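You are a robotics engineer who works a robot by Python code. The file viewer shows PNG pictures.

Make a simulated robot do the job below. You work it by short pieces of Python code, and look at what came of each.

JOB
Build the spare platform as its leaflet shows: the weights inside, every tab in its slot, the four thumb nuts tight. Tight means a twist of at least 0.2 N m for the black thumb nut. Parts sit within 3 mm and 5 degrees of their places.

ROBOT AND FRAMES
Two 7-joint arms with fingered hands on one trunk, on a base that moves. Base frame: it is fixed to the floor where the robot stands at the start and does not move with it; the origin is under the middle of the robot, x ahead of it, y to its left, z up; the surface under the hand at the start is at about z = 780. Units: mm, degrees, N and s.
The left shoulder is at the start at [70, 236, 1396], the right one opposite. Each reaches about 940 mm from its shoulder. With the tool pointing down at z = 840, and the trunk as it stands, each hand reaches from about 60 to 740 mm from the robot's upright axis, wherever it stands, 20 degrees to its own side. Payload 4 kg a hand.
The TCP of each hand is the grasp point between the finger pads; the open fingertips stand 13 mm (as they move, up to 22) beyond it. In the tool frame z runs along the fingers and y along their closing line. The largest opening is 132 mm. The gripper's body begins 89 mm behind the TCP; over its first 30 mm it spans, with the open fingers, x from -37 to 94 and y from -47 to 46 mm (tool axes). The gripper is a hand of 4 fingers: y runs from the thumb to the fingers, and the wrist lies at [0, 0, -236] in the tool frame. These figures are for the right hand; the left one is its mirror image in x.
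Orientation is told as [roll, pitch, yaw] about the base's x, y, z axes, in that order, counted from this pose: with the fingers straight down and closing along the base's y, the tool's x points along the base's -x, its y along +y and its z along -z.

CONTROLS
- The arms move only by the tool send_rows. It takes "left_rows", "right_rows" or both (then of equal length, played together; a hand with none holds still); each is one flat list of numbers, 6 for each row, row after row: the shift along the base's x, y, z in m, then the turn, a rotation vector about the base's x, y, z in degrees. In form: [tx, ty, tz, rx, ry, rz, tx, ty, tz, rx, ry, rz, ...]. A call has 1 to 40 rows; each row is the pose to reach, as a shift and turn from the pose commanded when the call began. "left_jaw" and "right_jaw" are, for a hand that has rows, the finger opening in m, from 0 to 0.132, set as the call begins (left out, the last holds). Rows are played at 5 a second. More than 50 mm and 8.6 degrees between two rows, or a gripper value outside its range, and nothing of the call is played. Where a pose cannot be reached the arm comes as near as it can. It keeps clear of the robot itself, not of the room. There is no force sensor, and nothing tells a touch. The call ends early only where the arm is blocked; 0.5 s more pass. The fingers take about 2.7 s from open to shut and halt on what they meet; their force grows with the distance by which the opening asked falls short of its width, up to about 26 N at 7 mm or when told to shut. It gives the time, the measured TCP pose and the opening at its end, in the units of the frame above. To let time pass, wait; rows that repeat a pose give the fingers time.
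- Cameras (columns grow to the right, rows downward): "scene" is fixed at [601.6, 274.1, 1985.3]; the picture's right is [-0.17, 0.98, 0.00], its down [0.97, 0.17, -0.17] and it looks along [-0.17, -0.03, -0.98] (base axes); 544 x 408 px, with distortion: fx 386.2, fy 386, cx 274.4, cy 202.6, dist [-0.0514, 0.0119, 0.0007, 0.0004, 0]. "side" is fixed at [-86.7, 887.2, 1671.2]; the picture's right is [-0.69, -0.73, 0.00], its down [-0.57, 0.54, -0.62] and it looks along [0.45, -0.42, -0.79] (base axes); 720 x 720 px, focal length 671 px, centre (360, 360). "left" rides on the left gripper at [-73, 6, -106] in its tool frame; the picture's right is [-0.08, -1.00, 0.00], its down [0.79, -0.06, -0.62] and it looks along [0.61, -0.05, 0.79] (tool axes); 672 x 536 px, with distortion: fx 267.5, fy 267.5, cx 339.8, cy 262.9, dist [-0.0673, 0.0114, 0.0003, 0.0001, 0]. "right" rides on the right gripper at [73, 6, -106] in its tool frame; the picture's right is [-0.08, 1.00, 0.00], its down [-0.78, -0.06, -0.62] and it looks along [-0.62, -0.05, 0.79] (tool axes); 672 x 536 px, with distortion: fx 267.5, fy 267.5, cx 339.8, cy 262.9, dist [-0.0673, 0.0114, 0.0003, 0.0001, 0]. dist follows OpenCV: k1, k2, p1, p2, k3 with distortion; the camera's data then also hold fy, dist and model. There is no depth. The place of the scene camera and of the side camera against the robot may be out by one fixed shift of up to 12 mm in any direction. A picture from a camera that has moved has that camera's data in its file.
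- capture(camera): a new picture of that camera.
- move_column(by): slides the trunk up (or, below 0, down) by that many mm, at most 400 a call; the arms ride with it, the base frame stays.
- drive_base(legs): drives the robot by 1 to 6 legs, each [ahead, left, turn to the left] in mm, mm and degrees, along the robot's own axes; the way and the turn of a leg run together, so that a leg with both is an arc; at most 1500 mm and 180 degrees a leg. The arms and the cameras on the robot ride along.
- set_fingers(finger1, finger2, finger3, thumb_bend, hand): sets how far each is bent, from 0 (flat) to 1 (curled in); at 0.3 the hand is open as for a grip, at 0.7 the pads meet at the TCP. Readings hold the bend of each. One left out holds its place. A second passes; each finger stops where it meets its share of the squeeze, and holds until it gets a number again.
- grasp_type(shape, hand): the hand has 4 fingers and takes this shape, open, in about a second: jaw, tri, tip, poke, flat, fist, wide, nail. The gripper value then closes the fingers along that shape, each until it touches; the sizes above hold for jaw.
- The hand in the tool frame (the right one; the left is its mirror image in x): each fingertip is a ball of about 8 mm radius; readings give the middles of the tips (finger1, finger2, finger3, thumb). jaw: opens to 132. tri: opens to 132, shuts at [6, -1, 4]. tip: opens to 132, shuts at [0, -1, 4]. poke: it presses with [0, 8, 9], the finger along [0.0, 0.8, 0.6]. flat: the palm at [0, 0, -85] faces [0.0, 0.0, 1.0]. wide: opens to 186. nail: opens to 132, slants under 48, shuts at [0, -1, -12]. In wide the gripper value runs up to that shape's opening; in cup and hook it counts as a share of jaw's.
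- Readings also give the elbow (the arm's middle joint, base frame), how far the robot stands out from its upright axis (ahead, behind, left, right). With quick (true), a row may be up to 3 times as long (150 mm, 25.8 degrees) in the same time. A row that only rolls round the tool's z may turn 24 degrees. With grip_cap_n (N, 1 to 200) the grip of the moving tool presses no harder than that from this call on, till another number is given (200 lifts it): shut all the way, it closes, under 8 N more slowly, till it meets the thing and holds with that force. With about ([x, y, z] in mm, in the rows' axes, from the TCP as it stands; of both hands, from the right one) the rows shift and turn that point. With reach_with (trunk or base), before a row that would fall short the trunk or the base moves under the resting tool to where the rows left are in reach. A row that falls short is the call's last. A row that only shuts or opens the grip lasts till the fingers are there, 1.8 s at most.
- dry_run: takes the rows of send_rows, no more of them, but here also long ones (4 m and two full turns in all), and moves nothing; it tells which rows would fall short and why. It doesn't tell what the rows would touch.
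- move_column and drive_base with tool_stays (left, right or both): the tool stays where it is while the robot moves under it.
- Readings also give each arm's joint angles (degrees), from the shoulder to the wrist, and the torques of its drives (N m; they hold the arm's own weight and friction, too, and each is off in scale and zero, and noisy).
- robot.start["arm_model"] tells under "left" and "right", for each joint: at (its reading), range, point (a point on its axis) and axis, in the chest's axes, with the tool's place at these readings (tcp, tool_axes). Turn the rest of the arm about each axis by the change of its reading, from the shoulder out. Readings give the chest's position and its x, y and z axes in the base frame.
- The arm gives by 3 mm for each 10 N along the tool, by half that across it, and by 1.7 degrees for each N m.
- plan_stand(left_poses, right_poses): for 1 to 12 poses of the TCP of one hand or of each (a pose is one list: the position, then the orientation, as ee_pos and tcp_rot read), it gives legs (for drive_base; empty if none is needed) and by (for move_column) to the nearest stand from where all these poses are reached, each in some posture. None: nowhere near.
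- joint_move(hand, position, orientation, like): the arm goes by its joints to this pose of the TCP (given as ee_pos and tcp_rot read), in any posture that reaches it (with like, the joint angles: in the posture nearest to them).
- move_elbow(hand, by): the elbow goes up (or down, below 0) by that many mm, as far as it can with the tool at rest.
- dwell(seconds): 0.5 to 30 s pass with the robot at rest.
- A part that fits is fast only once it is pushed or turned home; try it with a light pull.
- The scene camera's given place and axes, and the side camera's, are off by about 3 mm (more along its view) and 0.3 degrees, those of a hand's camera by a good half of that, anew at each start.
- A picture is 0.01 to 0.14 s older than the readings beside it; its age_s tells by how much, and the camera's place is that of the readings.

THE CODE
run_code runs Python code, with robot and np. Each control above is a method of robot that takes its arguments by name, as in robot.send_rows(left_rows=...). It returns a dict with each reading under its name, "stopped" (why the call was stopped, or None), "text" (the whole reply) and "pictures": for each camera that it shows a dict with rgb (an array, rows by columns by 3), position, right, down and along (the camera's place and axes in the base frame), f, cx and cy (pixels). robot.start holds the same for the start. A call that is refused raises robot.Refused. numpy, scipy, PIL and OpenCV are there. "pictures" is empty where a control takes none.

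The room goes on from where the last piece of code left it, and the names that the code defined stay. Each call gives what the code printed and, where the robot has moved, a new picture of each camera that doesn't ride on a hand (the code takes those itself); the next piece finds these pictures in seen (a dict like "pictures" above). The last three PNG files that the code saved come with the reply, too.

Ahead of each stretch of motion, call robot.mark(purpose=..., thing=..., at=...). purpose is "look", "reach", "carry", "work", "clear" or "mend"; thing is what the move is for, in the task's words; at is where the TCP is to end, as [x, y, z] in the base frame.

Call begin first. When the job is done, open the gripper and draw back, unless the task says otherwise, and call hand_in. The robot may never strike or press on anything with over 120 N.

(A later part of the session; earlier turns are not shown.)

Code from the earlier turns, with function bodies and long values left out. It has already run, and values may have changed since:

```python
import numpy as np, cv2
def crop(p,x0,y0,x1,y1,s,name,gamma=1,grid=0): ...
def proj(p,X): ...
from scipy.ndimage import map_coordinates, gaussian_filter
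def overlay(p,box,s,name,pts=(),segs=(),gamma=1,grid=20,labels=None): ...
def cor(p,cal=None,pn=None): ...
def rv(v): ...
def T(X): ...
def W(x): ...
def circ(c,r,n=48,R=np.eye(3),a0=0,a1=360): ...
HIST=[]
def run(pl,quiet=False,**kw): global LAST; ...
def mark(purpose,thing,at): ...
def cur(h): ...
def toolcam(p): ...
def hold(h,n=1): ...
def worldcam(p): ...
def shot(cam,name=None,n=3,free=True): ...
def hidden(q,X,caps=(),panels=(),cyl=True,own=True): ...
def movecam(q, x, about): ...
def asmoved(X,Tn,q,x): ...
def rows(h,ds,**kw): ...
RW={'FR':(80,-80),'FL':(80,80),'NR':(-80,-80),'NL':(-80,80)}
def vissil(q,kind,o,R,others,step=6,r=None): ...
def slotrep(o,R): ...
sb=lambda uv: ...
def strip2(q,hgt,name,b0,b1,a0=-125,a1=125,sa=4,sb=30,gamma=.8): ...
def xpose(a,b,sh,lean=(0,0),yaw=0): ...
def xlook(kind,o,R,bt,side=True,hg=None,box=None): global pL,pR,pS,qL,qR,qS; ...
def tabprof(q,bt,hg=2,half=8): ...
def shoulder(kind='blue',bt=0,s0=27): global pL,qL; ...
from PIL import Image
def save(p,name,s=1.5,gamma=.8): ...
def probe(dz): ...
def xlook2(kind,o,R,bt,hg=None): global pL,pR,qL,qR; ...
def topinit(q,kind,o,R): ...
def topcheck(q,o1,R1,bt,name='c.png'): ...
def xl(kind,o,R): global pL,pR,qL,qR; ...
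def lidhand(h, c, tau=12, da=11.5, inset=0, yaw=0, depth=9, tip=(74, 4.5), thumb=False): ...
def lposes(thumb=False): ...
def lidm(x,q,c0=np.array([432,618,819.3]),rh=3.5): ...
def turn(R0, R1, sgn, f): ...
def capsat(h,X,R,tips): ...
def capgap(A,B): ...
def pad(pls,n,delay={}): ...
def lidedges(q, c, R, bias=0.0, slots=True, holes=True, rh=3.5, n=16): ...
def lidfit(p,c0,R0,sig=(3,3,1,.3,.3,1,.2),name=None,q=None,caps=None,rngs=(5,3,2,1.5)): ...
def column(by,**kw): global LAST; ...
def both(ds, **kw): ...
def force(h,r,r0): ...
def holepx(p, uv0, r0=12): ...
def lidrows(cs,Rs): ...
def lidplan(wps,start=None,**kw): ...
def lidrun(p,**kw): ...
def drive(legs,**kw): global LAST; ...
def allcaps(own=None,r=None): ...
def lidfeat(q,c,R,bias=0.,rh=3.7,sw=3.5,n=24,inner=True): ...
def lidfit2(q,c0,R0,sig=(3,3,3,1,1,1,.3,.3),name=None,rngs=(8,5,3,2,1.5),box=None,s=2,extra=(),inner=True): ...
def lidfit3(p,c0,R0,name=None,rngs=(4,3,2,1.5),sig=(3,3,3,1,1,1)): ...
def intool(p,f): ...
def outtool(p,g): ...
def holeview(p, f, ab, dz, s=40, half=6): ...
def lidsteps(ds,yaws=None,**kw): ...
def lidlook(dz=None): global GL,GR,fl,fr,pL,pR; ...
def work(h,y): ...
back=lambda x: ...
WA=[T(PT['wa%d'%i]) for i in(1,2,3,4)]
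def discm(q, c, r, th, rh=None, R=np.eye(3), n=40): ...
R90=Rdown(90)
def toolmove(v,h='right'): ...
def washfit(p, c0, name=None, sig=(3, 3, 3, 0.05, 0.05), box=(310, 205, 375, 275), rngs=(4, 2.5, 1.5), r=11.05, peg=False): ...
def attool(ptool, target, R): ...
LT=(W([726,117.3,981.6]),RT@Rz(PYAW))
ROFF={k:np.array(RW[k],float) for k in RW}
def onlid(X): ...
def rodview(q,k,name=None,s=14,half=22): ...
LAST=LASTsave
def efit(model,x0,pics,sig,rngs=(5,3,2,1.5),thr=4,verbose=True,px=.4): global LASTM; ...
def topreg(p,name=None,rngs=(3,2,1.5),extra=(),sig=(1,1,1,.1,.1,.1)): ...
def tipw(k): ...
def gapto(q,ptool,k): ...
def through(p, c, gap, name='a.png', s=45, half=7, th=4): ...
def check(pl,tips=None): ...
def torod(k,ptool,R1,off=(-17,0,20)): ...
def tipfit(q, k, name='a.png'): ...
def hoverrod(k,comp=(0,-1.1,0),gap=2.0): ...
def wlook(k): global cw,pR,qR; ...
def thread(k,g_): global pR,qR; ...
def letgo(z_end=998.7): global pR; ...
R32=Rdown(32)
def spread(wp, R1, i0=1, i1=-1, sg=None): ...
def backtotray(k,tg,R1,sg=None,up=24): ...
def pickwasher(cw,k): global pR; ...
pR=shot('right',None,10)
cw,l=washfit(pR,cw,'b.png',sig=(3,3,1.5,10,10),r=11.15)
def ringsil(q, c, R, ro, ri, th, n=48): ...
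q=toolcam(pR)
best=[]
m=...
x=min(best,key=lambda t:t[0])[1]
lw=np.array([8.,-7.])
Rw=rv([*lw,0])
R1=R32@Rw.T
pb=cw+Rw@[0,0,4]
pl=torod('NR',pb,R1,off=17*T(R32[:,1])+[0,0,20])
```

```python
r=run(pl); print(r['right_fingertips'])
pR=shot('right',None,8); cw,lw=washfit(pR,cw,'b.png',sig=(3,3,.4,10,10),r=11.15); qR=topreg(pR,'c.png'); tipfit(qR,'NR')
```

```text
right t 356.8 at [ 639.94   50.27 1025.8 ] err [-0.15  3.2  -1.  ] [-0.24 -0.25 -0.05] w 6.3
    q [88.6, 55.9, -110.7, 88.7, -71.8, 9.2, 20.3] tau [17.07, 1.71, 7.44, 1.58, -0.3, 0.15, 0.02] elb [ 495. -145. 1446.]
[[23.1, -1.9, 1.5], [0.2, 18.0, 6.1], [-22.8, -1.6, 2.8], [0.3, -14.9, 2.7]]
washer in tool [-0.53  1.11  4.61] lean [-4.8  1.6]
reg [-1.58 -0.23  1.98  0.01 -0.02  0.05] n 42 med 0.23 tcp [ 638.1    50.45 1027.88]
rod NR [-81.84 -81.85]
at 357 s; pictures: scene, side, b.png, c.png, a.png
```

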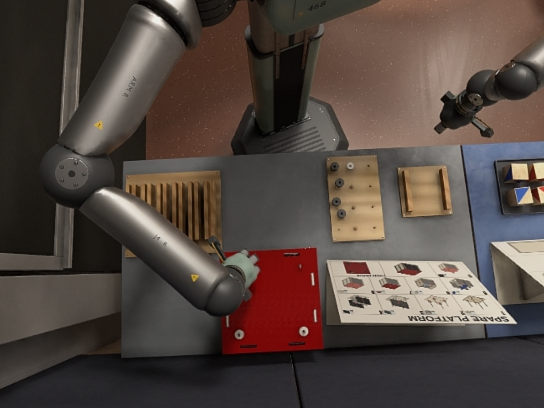

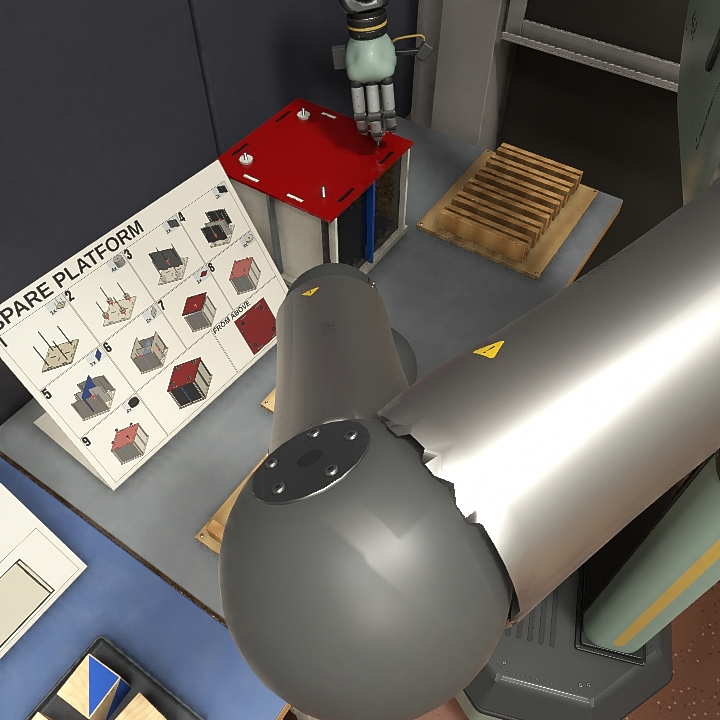

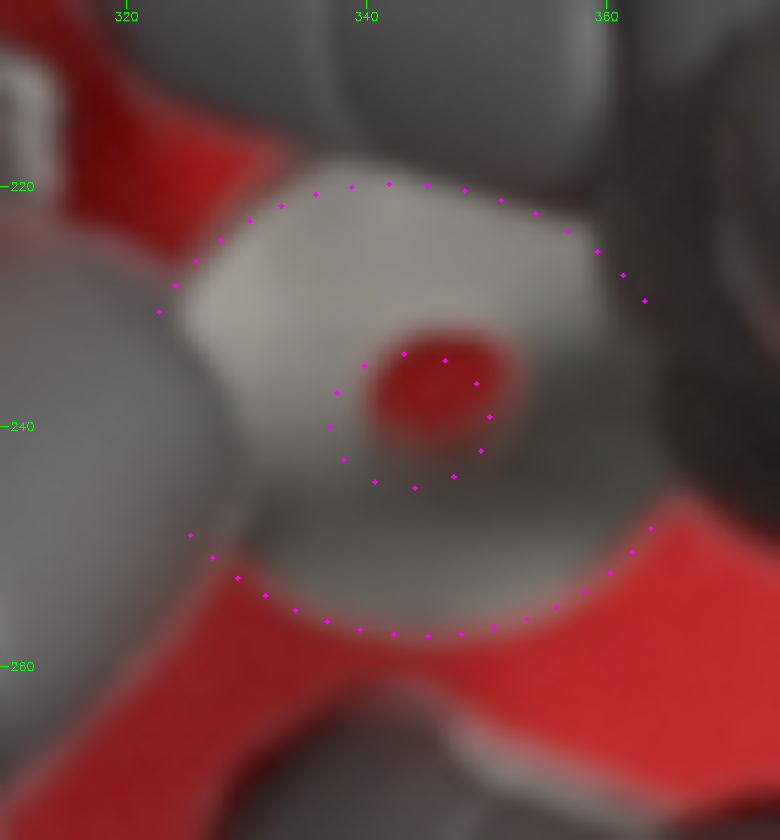

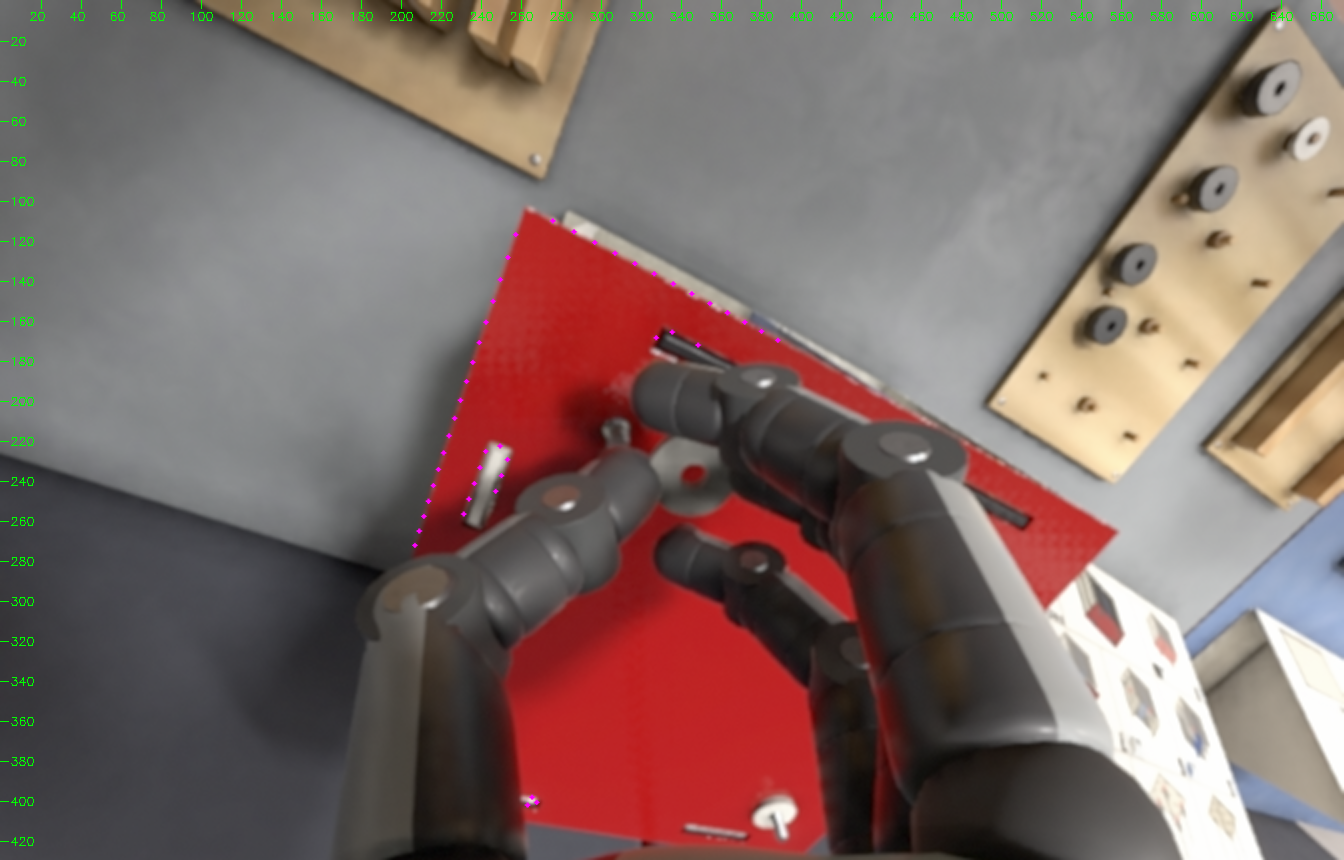

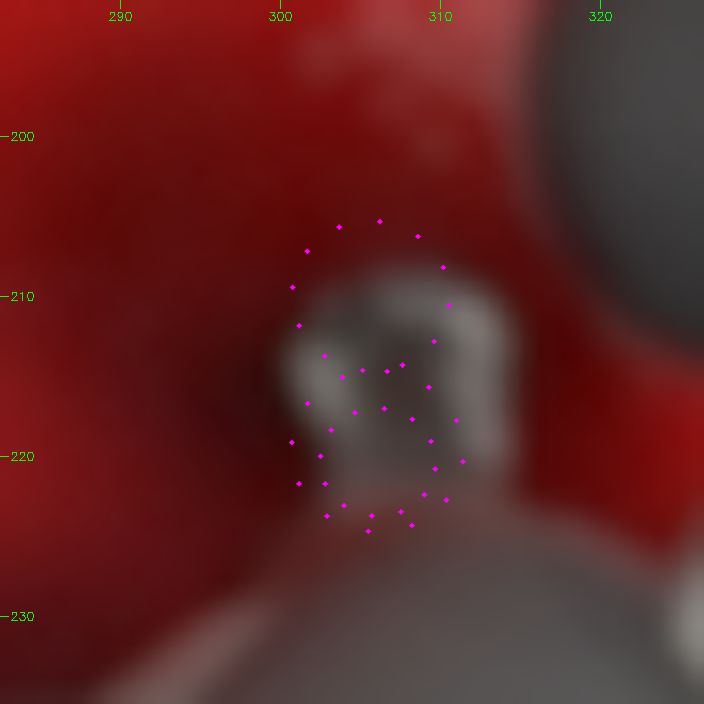

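```python
ROFF['NR']=np.array([-79.4,-80.])
def redness(p,uv):
    img=np.asarray(p['rgb'],float); v=np.stack([map_coordinates(img[...,c],[uv[:,1],uv[:,0]],order=1,mode='nearest') for c in range(3)],-1)
    return (v[:,0]-v[:,1:].mean(1))/(v.sum(1)+20)
def topreg(p,name=None,rngs=(3,2,1.5),extra=(),sig=(1,1,1,.1,.1,.1),quiet=False):
    q=worldcam(p) if p['cam'] in('left','right') else cor(p)
    X,Tn=lidfeat(q,*LT,-.1,3.87,3.45,n=60); loc=(X-LT[0])@LT[1]; ok=np.linalg.norm(np.abs(loc[:,:2])-80,axis=1)>6
    ok&=(X-q['position'])@q['along']>20; X,Tn=X[ok],Tn[ok]
    caps=[(a,b,r_-3) for a,b,r_ in allcaps(q['cam'])]+[(LT[0]+LT[1]@[*RW[k],0],LT[0]+LT[1]@[*RW[k],18],14) for k in RW]+list(extra)
    if 'tcp' in p: caps.append((p['tcp']+p['Rt']@[0,0,-3],p['tcp']+p['Rt']@[0,0,8],15))
    uv=proj(q,X); t=proj(q,X+.05*Tn)-uv; t/=np.linalg.norm(t,axis=1,keepdims=True); n=np.c_[-t[:,1],t[:,0]]
    ra=np.max([np.min([redness(q,uv+s*k*n+j*t) for k in(4.5,7) for j in(-3,0,3)],0) for s in(-1,1)],0)
    ok=(ra>.2)&~hidden(q,X,caps[len(allcaps(q['cam'])):],(),False); X,Tn=X[ok],Tn[ok]
    x=efit(lambda x,p_:asmoved(X,Tn,q,x),np.zeros(6),[q],sig,rngs=rngs,thr=2.5,verbose=False)
    q2=movecam(q,x,None); q2['dx']=x
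    if 'tcp' in p:
        dR=rv(W(x[3:6])); q2['tcp']=q2['position']+dR@(p['tcp']-q['position']); q2['Rt']=dR@p['Rt']
    e,n,okk,w=LASTM[0]; res=np.abs(((proj(q2,X)-e)*n).sum(1))[okk]
    if not quiet: print('reg',np.round(x,2),'n',int(okk.sum()),'med',round(np.median(res),2), 'tcp',np.round(T(q2['tcp']),2) if 'tcp' in p else '')
    if name: overlay(p,(0,0,672,536),2,name,pts=proj(q2,X),gamma=.7)
    return q2
qR=topreg(pR,'c.png'); rodview(qR,'NR','a.png',16); print(T(pR['tcp']))
cw=np.array([.63,2.63,4.42]); Rw=rv([8,-7,0]); q=toolcam(pR)
Xo,Xi,Tn,a=ringsil(q,cw,Rw,11.1,3.25,4)
overlay(pR,(310,205,375,275),12,'b.png',pts=proj(q,np.vstack([Xo,Xi[::2]])),gamma=.6);
```

```text
reg [-1.67  0.16  1.3  -0.06 -0.07 -0.19] n 105 med 0.3 tcp [ 638.27   50.5  1027.18]
[ 639.67   50.61 1025.87]
at 357 s; pictures: c.png, a.png, b.png
```

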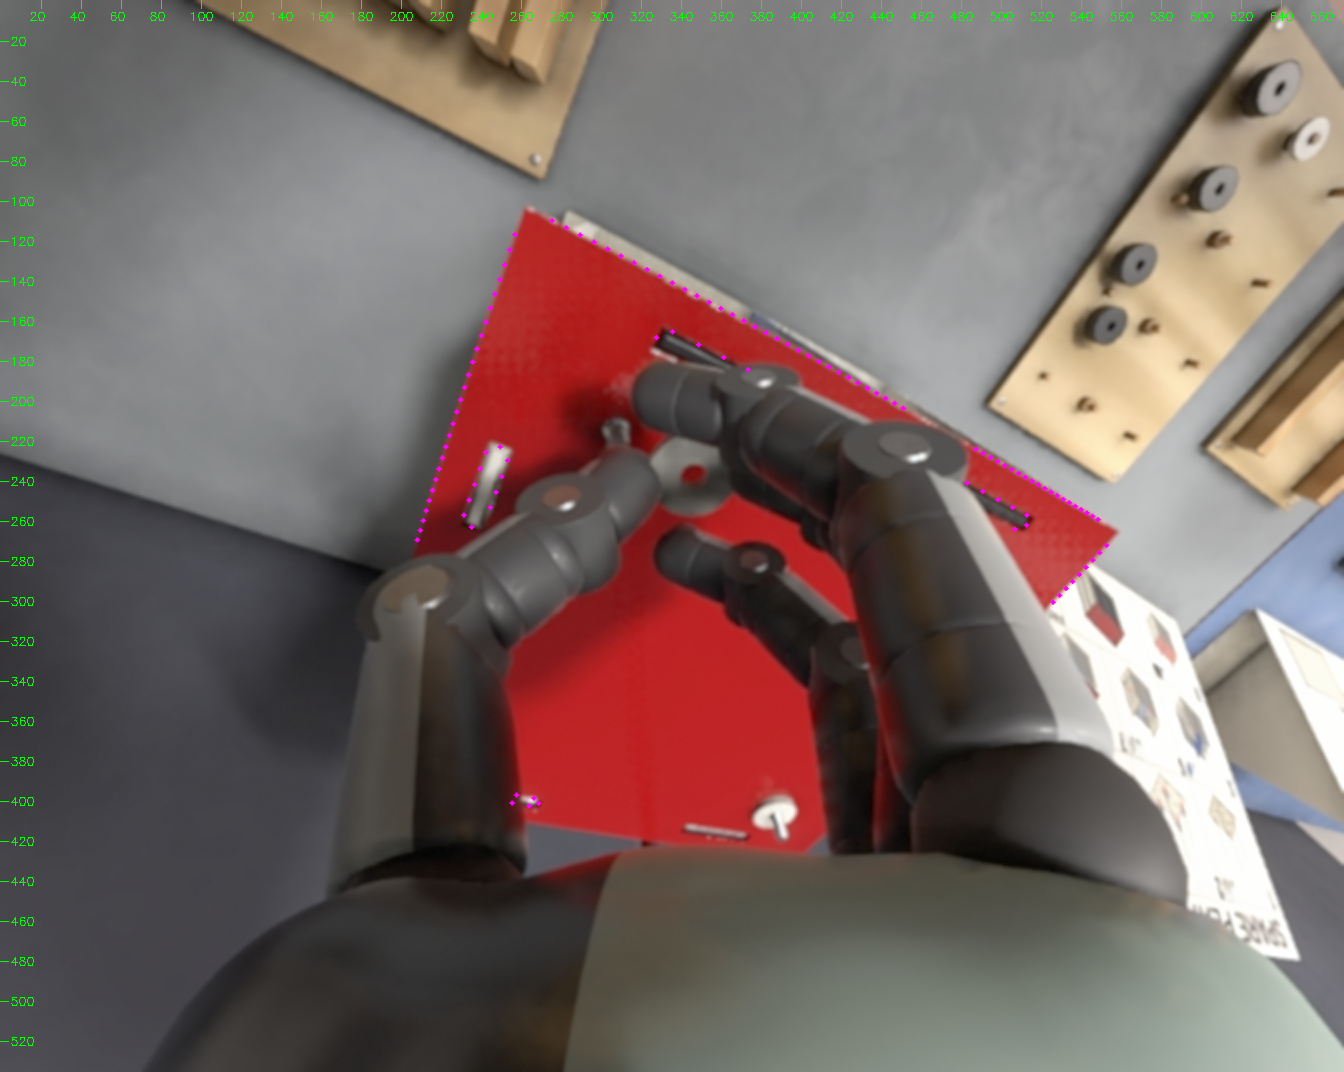

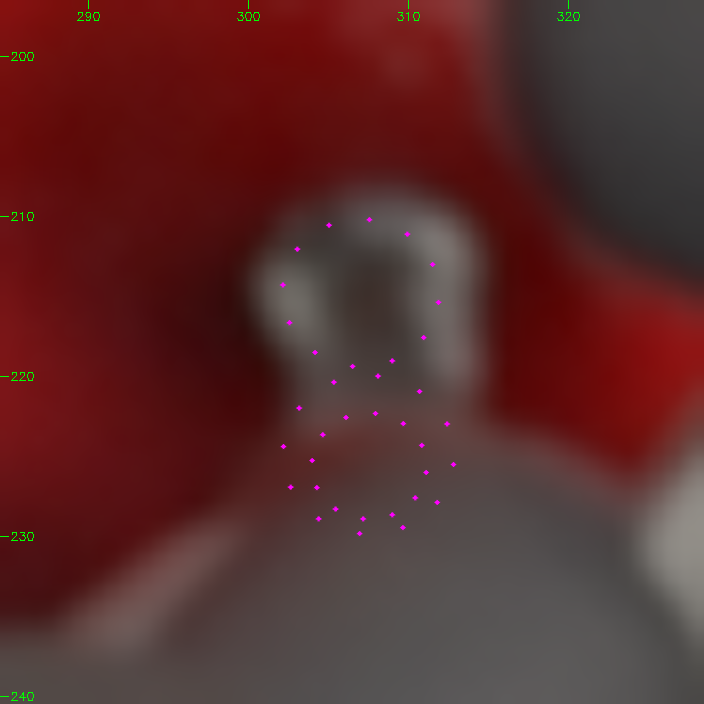

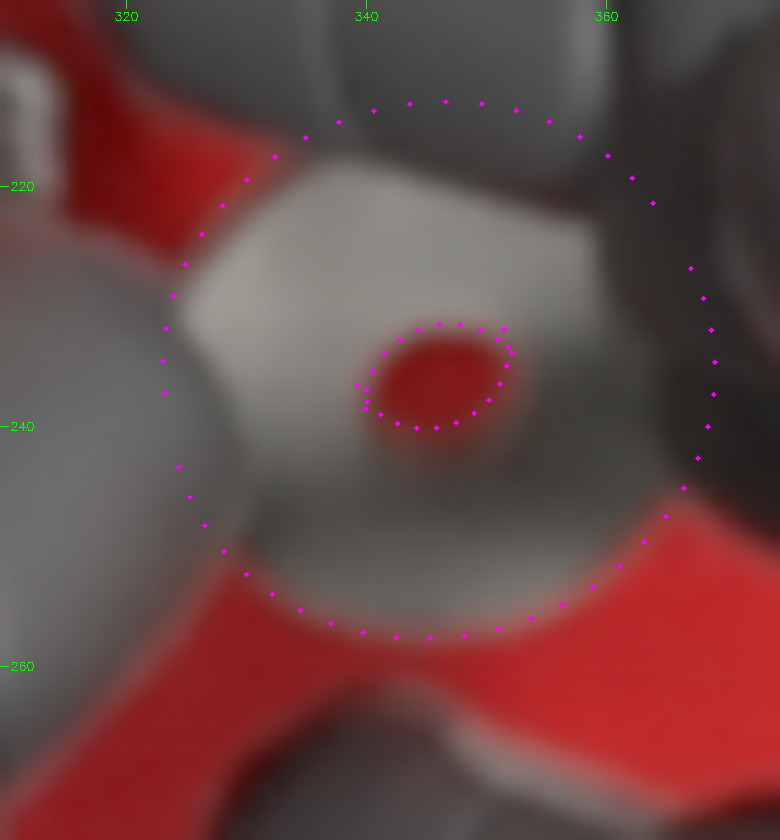

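```python
ROFF['NR']=np.array([-79.8,-79.4]); cw=np.array([.35,2.6,4.45]); pb=cw+Rw@[0,0,4]
def through2(q,pb,k,name='a.png',s=45,half=7):
    # view squared up in the plane of the rod's tip; rings: where the tip should be seen if the part's hole is over it (green), and the rod by the lid (blue)
    cb=q['tcp']+q['Rt']@pb; tip=tipw(k); c=np.r_[cb[:2],tip[2]]
    ex=q['Rt'][:,0]*[1,1,0]; ex/=np.linalg.norm(ex); ey=np.cross([0,0,-1],ex)
    y,x=np.meshgrid(np.arange(-half,half,1/s),np.arange(half,-half,-1/s))
    uv=proj(q,c+np.outer(x.ravel(),ex)+np.outer(y.ravel(),ey)).reshape(*x.shape,2).astype(np.float32)
    im=cv2.remap(q['rgb'].astype(np.float32),uv[...,0],uv[...,1],cv2.INTER_CUBIC); im=np.ascontiguousarray((255*np.clip(im/230,0,1)**.7).astype(np.uint8)); c_=half*s
    for r_ in(2,3): cv2.circle(im,(c_,c_),int(r_*s),(0,255,0),1)
    cv2.circle(im,(int(c_+s*(tip-c)@ey),int(c_-s*(tip-c)@ex)),2*s,(60,120,255),1)
    Image.fromarray(im).save(name); print('up =',np.round(T(ex),2),'right =',np.round(T(ey),2))
d=gapto(qR,pb,'NR')+[0,0,2.2]+[0,-1.1,0]; print(d)
rows('right',[d*[.3,.3,.15],d*[.7,.7,.4],d*[.95,.95,.7],d*[1,1,.92],d,d])
pR=shot('right',None,8); qR=topreg(pR); g_=gapto(qR,pb,'NR'); print(g_); through2(qR,pb,'NR')
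q=toolcam(pR); Xo,Xi,Tn,a=ringsil(q,cw,Rw,11.1,3.25,4)
overlay(pR,(310,205,375,275),12,'b.png',pts=proj(q,np.vstack([Xo,Xi[::2]])),gamma=.6);
```

```text
[ 10.23 -15.85 -18.09]
right t 358.1 at [ 648.97   34.07 1007.8 ] err [-1.35  2.85 -0.91] [-0.24 -0.25 -0.05] w 6.3
    q [86.7, 55.6, -111.5, 84.1, -70.1, 9.8, 16.4] tau [17.59, 2.97, 6.98, 1.79, -0.15, 0.12, 0.08] elb [ 495. -145. 1437.]
reg [-0.85 -1.02  0.51  0.06  0.02 -0.28] n 111 med 0.17 tcp [ 648.66   33.68 1008.64]
[-0.14  2.05 -1.75]
up = [-0.85 -0.53  0.  ] right = [-0.53  0.85  0.  ]
at 358 s; pictures: scene, side, a.png, b.png
```

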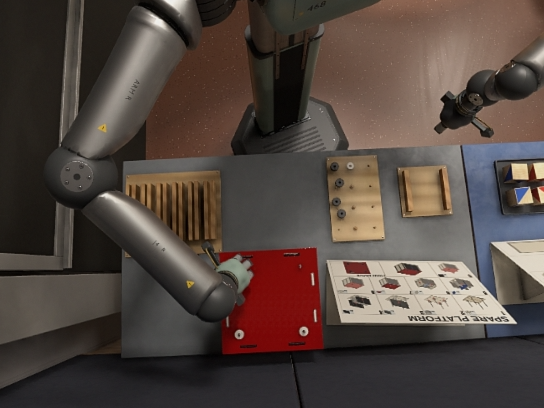

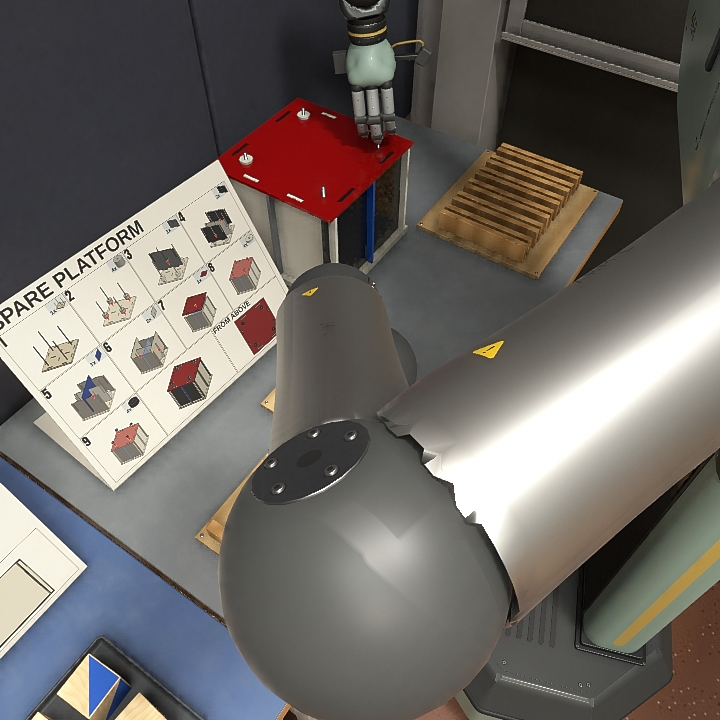

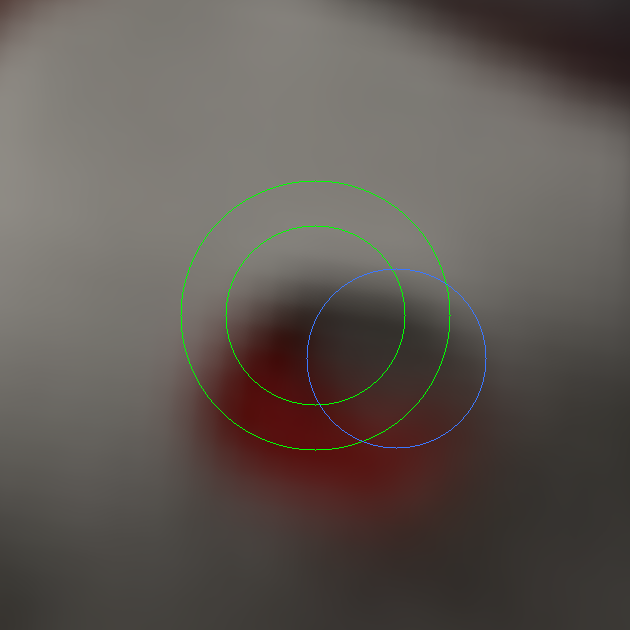

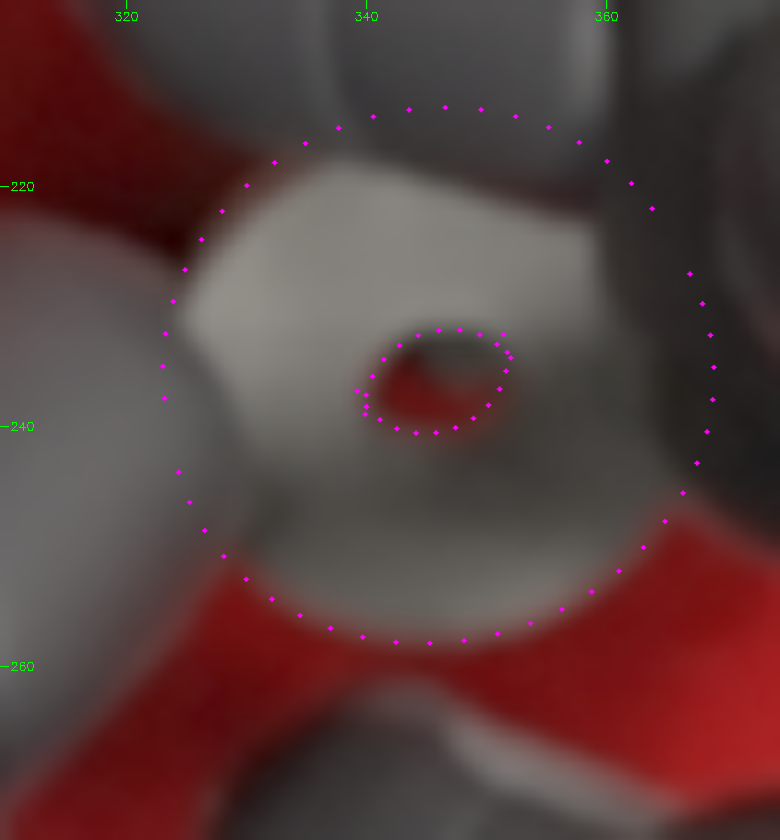

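```python
def wlook2(k,Rw_=None):
    global pR,qR
    pR=shot('right',None,8); qR=topreg(pR); g_=gapto(qR,pb,k); print('to go',g_); through2(qR,pb,k)
    q=toolcam(pR); Xo,Xi,Tn,a=ringsil(q,cw,Rw,11.1,3.25,4)
    overlay(pR,(310,205,375,275),12,'b.png',pts=proj(q,np.vstack([Xo,Xi[::2]])),gamma=.6); return g_
d=np.array([-.45,1.5,-.3]); rows('right',[d*.6,d,d]); g_=wlook2('NR')
```

```text
right t 358.8 at [ 648.55   35.8  1008.8 ] err [-1.32  3.09  0.39] [-0.16 -0.19 -0.16] w 6.3
    q [86.7, 55.5, -111.4, 84.4, -70.1, 9.7, 16.7] tau [17.48, 2.83, 7.54, 1.81, -0.23, 0.26, -0.02] elb [ 497. -142. 1436.]
reg [-1.28 -0.39 -0.24  0.08  0.03 -0.22] n 113 med 0.2 tcp [ 648.13   35.37 1008.83]
to go [ 0.39  0.36 -1.94]
up = [-0.85 -0.53  0.  ] right = [-0.53  0.85  0.  ]
at 359 s; pictures: scene, side, a.png, b.png
```

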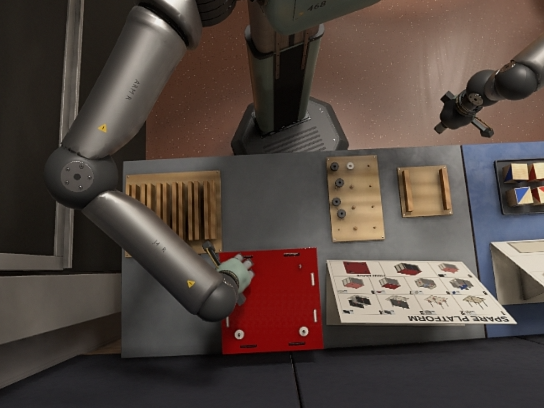

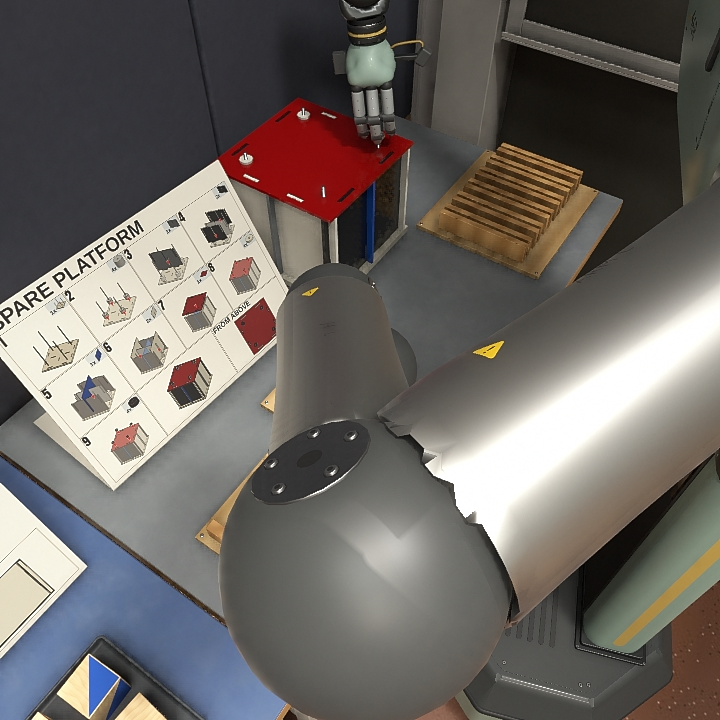

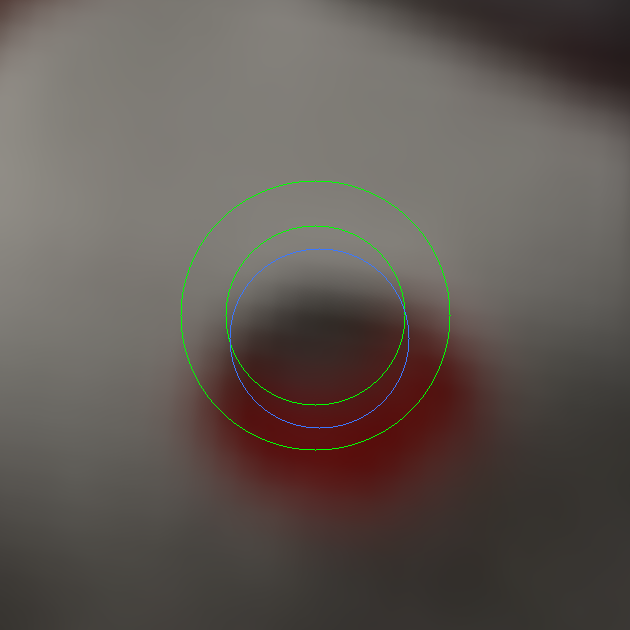

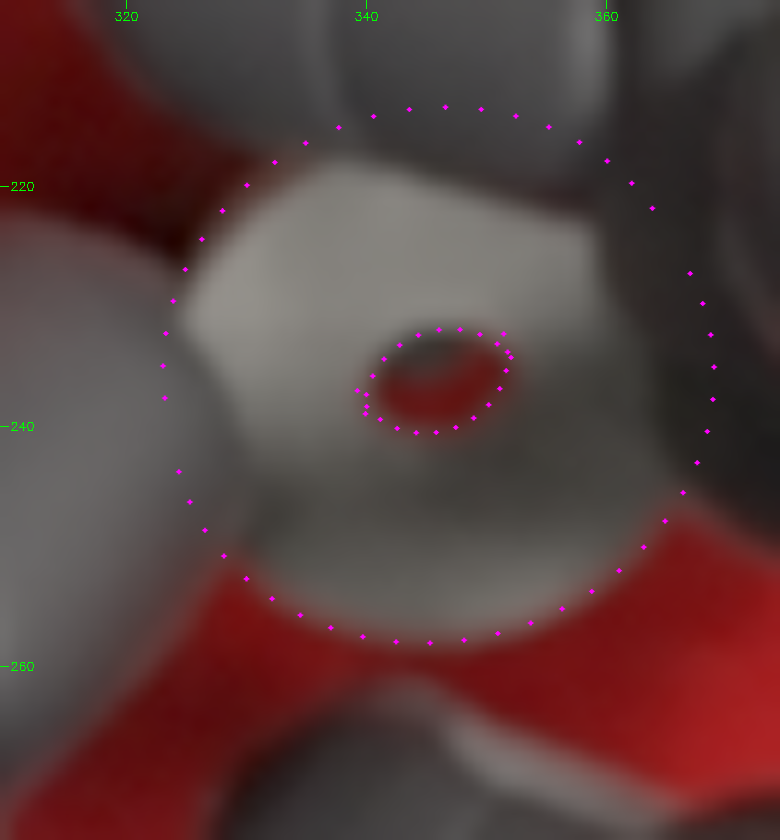

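```python
d=np.array([-.25,-.35,0]); z=-1.9
rows('right',[d*.5+[0,0,-1],d+[0,0,-2.5],d+[0,0,z-2],d+[0,0,z-3.5],d+[0,0,z-5],d+[0,0,z-5]])
print(LAST['right_fingertips']); g_=wlook2('NR')
```

```text
right t 360.2 at [ 648.8    36.47 1000.  ] err [-0.82  4.1  -1.51] [-0.16 -0.19 -0.06] w 5.8
    q [85.7, 55.1, -111.5, 83.6, -69.2, 9.6, 16.4] tau [17.31, 2.0, 6.88, 1.41, -0.21, 0.23, -0.03] elb [ 499. -143. 1433.]
[[23.7, -1.5, 2.6], [0.2, 18.0, 6.1], [-22.8, -1.6, 2.8], [0.3, -14.9, 2.7]]
reg [-1.24 -1.    0.56  0.03  0.03 -0.26] n 109 med 0.18 tcp [ 648.09   35.44 1001.06]
to go [0.43 0.29 5.82]
up = [-0.85 -0.53  0.  ] right = [-0.53  0.85  0.  ]
at 360 s; pictures: scene, side, a.png, b.png
```

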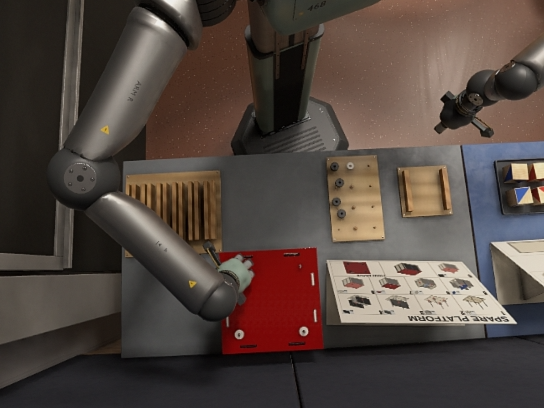

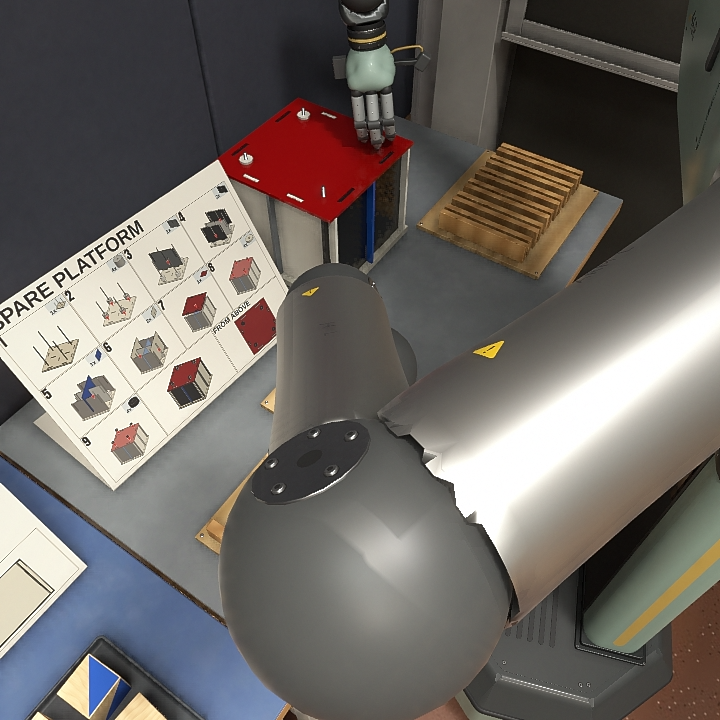

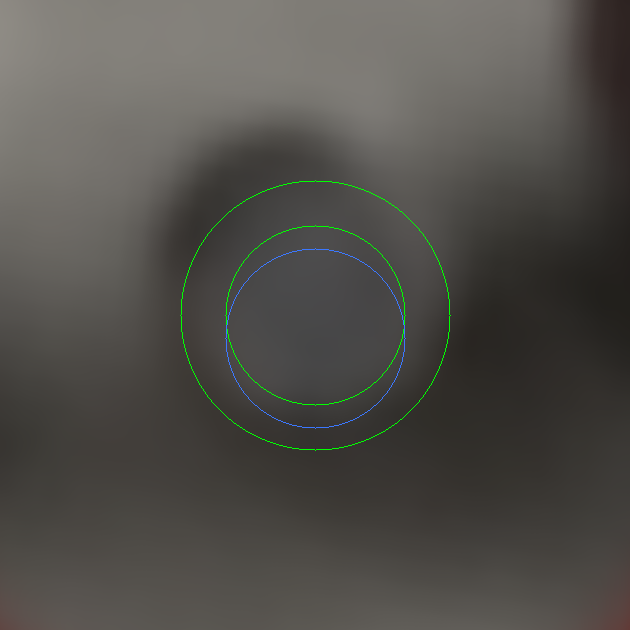

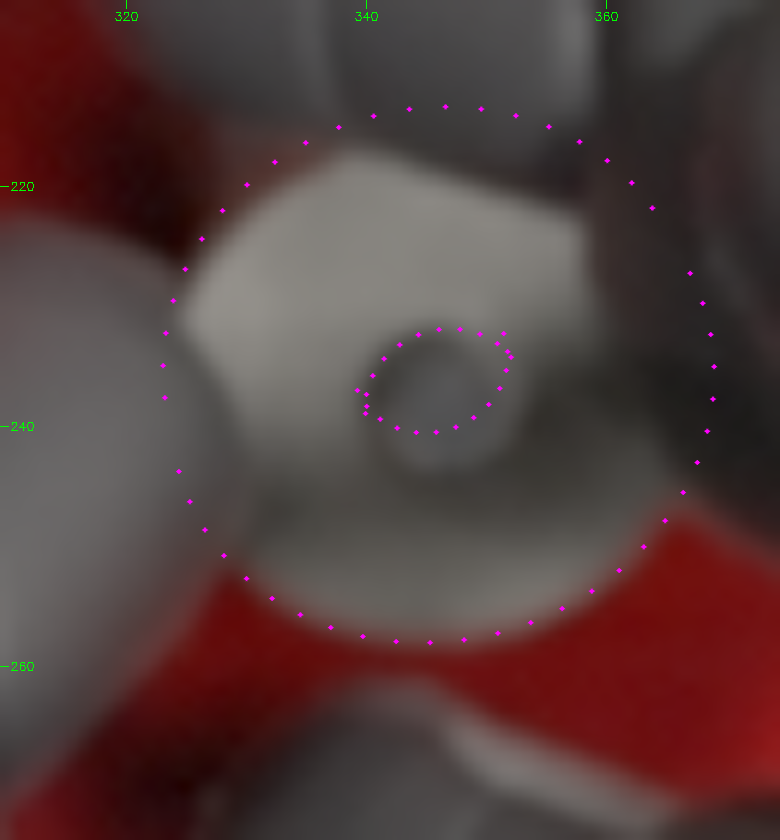

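```python
mark('clear','white washer',cur('right')+[0,0,25])
r=run(hold('right',2),right_jaw=0.034); print(r['right_fingertips'])
pR=shot('right',None,4); crop(pR,290,170,390,280,6,'c.png',.7,20)
tg=attool([-.3,-.8,0],WA[0]+[-.7,.4,33],R90)-[-1.8,3,0]; print(tg, WA)
pl=backtotray('NR',tg,R90); check(pl)
```

```text
right t 362.1 at [ 648.62   35.68 1002.2 ] err [-1.    3.32  0.69] [-0.36 -0.44 -0.13] w 40.4
    q [85.8, 55.1, -111.4, 83.7, -69.3, 9.4, 16.5] tau [16.78, 2.83, 6.74, 1.94, -0.12, 0.15, 0.04] elb [ 497. -143. 1435.]
[[23.8, 25.1, 4.3], [0.3, 25.7, 5.1], [-23.2, 24.8, 5.3], [-0.1, -31.2, 2.5]]
[343.03 383.16 832.94] [array([342.73, 386.06, 799.94]), array([408.77, 385.85, 799.88]), array([474.61, 385.99, 799.88]), array([540.5 , 386.  , 799.88])]
18 every row is in reach leaflet 141 box/rods [14, 23, 29, 47, 42, 35, 27, 23, 45, 69, 99, 134, 171, 206, 229, 237, 238, 238]
at 362 s; pictures: scene, side, c.png
```

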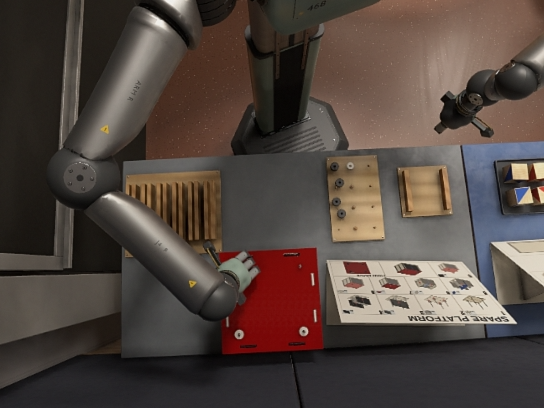

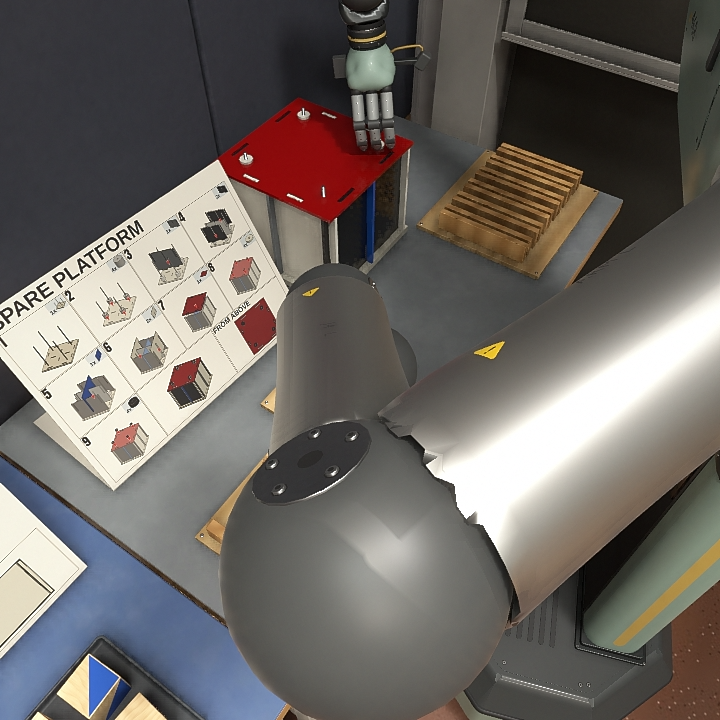

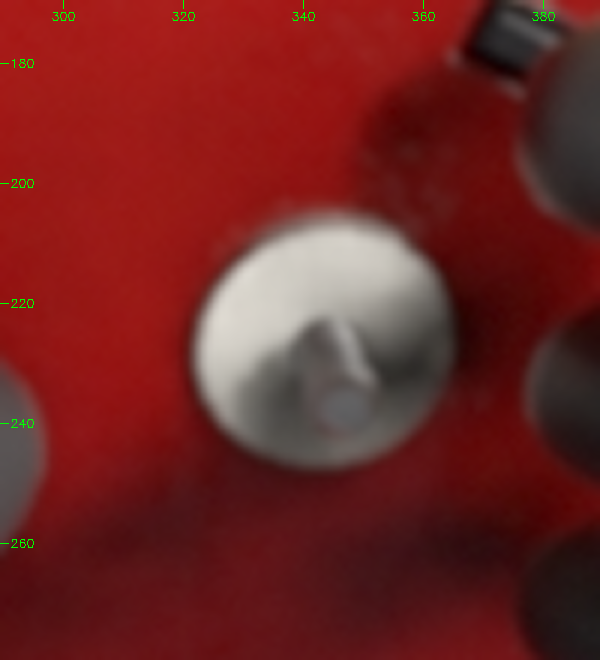

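```python
pR=shot('right',None,8); qR=topreg(pR)
k='NR'; base=LT[0]+LT[1]@[*ROFF[k],4]
def m(x,q_): return circ(base+W(x[:3]),11.1,48)
x=efit(m,[0,0,0],[qR],(.3,.3,4),rngs=(4,2.5,1.5),thr=3)
overlay(qR,(310,195,375,265),12,'b.png',pts=proj(qR,np.vstack([m([0,0,0],qR)[0],circ(tipw(k),2,12)[0]])),gamma=.6);
```

```text
reg [-1.62 -0.1   0.28  0.02  0.02 -0.15] n 67 med 0.14 tcp [ 648.24   35.52 1002.46]
fit [-0.77 -0.2   1.82] +- [0.13 0.11 0.37] n [48] med px 0.1
at 362 s; pictures: b.png
```

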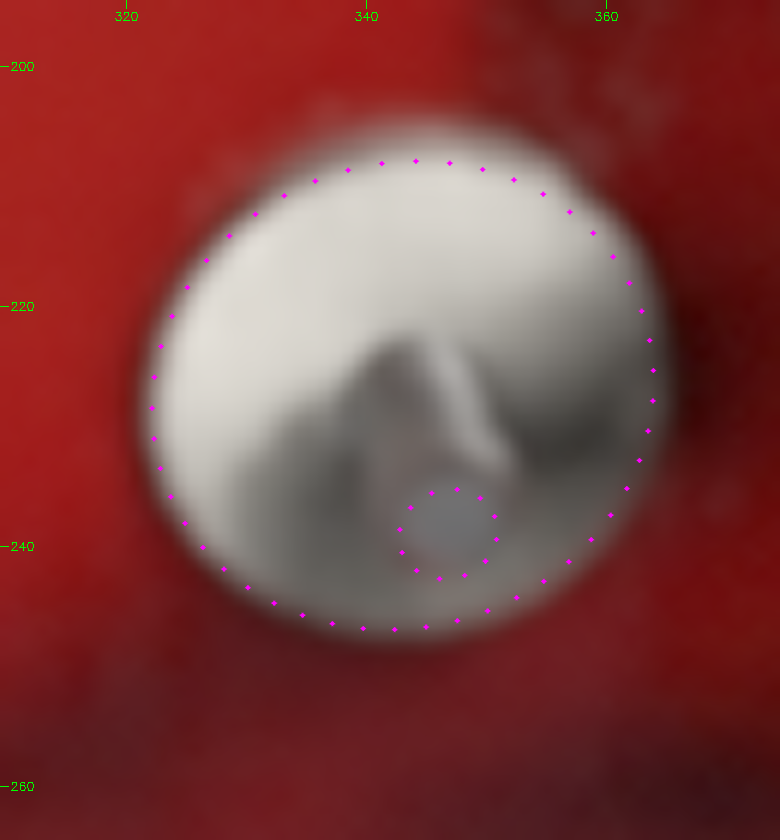

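```python
mark('reach','white washer',WA[0]+[0,0,4])
r=run(pl); print(r['right_fingertips'])
pR=shot('right',None,8); c0=pR['Rt'].T@(W(WA[0])-pR['tcp']); print(c0)
cw,_=washfit(pR,c0,'b.png',sig=(3,3,.6,.05,.05),box=(310,170,375,240),r=11.1)
crop(pR,200,100,480,330,3,'a.png',.7,20);
```

```text
right t 366.8 at [343.01 384.97 831.7 ] err [-0.01  1.81 -1.24] [-0.  -0.2 -0.4] w 34.1
    q [64.5, -3.0, -122.8, 85.4, -56.8, -23.4, 19.0] tau [15.5, -1.78, 6.51, 4.3, -0.12, 0.03, 0.09] elb [ 471.  179. 1292.]
[[23.8, 25.1, 4.3], [-0.2, 24.4, 4.8], [-23.2, 24.8, 5.3], [-0.1, -27.1, 4.9]]
[-0.55  0.93 31.37]
washer in tool [-1.48  0.46 31.27] lean [-0. -0.]
at 367 s; pictures: scene, side, b.png, a.png
```

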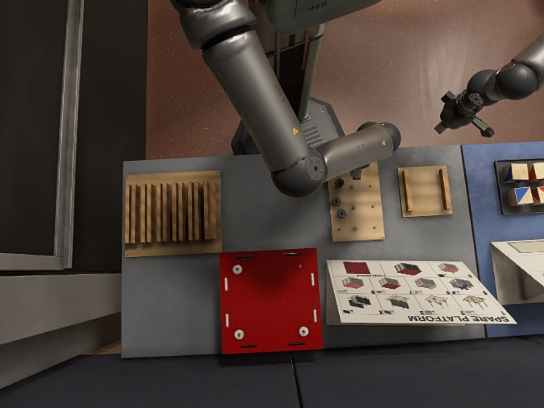

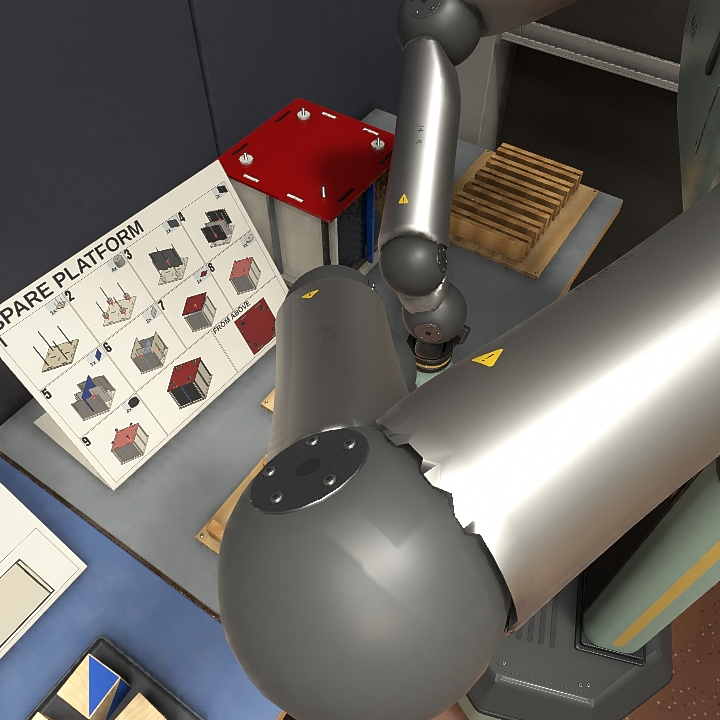

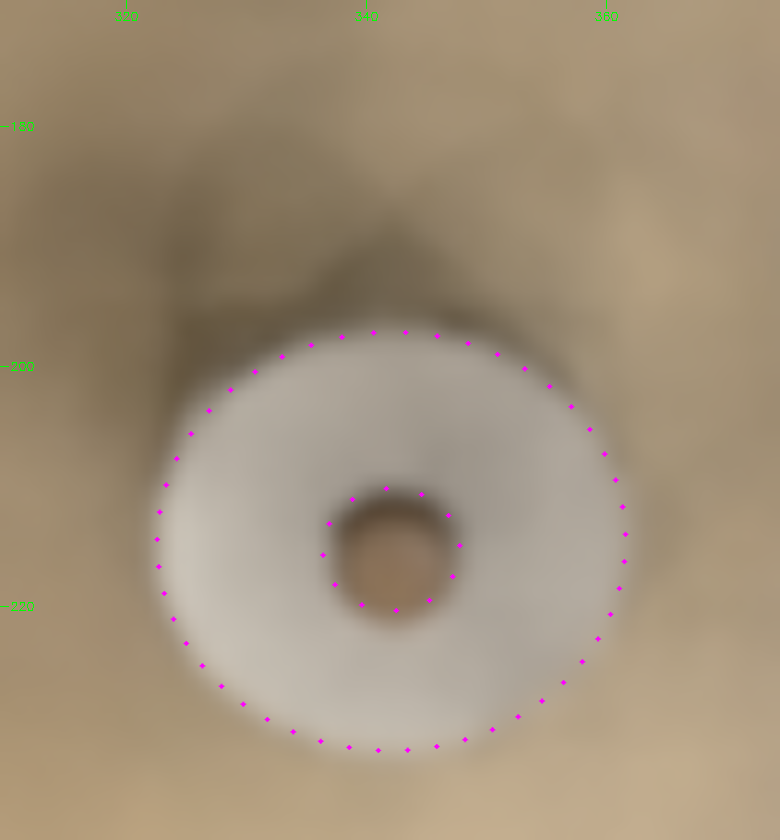

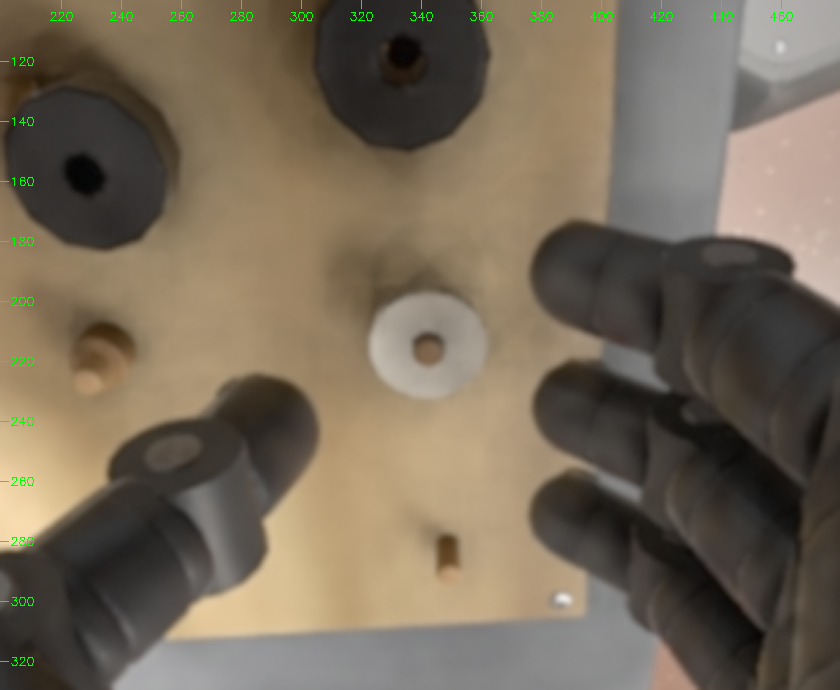

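```python
pN1=pR
d=toolmove([-.1,1.0,26.6])
r=rows('right',[d*[.6,.6,.2],d*[1,1,.5],d*[1,1,.78],d*[1,1,.94],d,d])
pR=shot('right',None,6); c,_=washfit(pR,(0,-1,4.3),'b.png',sig=(3,3,.6,.05,.05),r=11.15); print(T(pR['tcp']))
```

```text
right t 368.3 at [342.12 386.   806.7 ] err [0.09 2.73 0.36] [-0.  -0.2 -0.4] w 34.1
    q [61.7, -4.0, -124.4, 80.3, -53.9, -23.1, 15.7] tau [15.37, -2.03, 5.94, 4.53, 0.01, 0.02, -0.01] elb [ 462.  182. 1280.]
washer in tool [-0.35 -0.08  5.15] lean [-0.  0.]
[342.48 386.83 806.05]
at 368 s; pictures: scene, side, b.png
```

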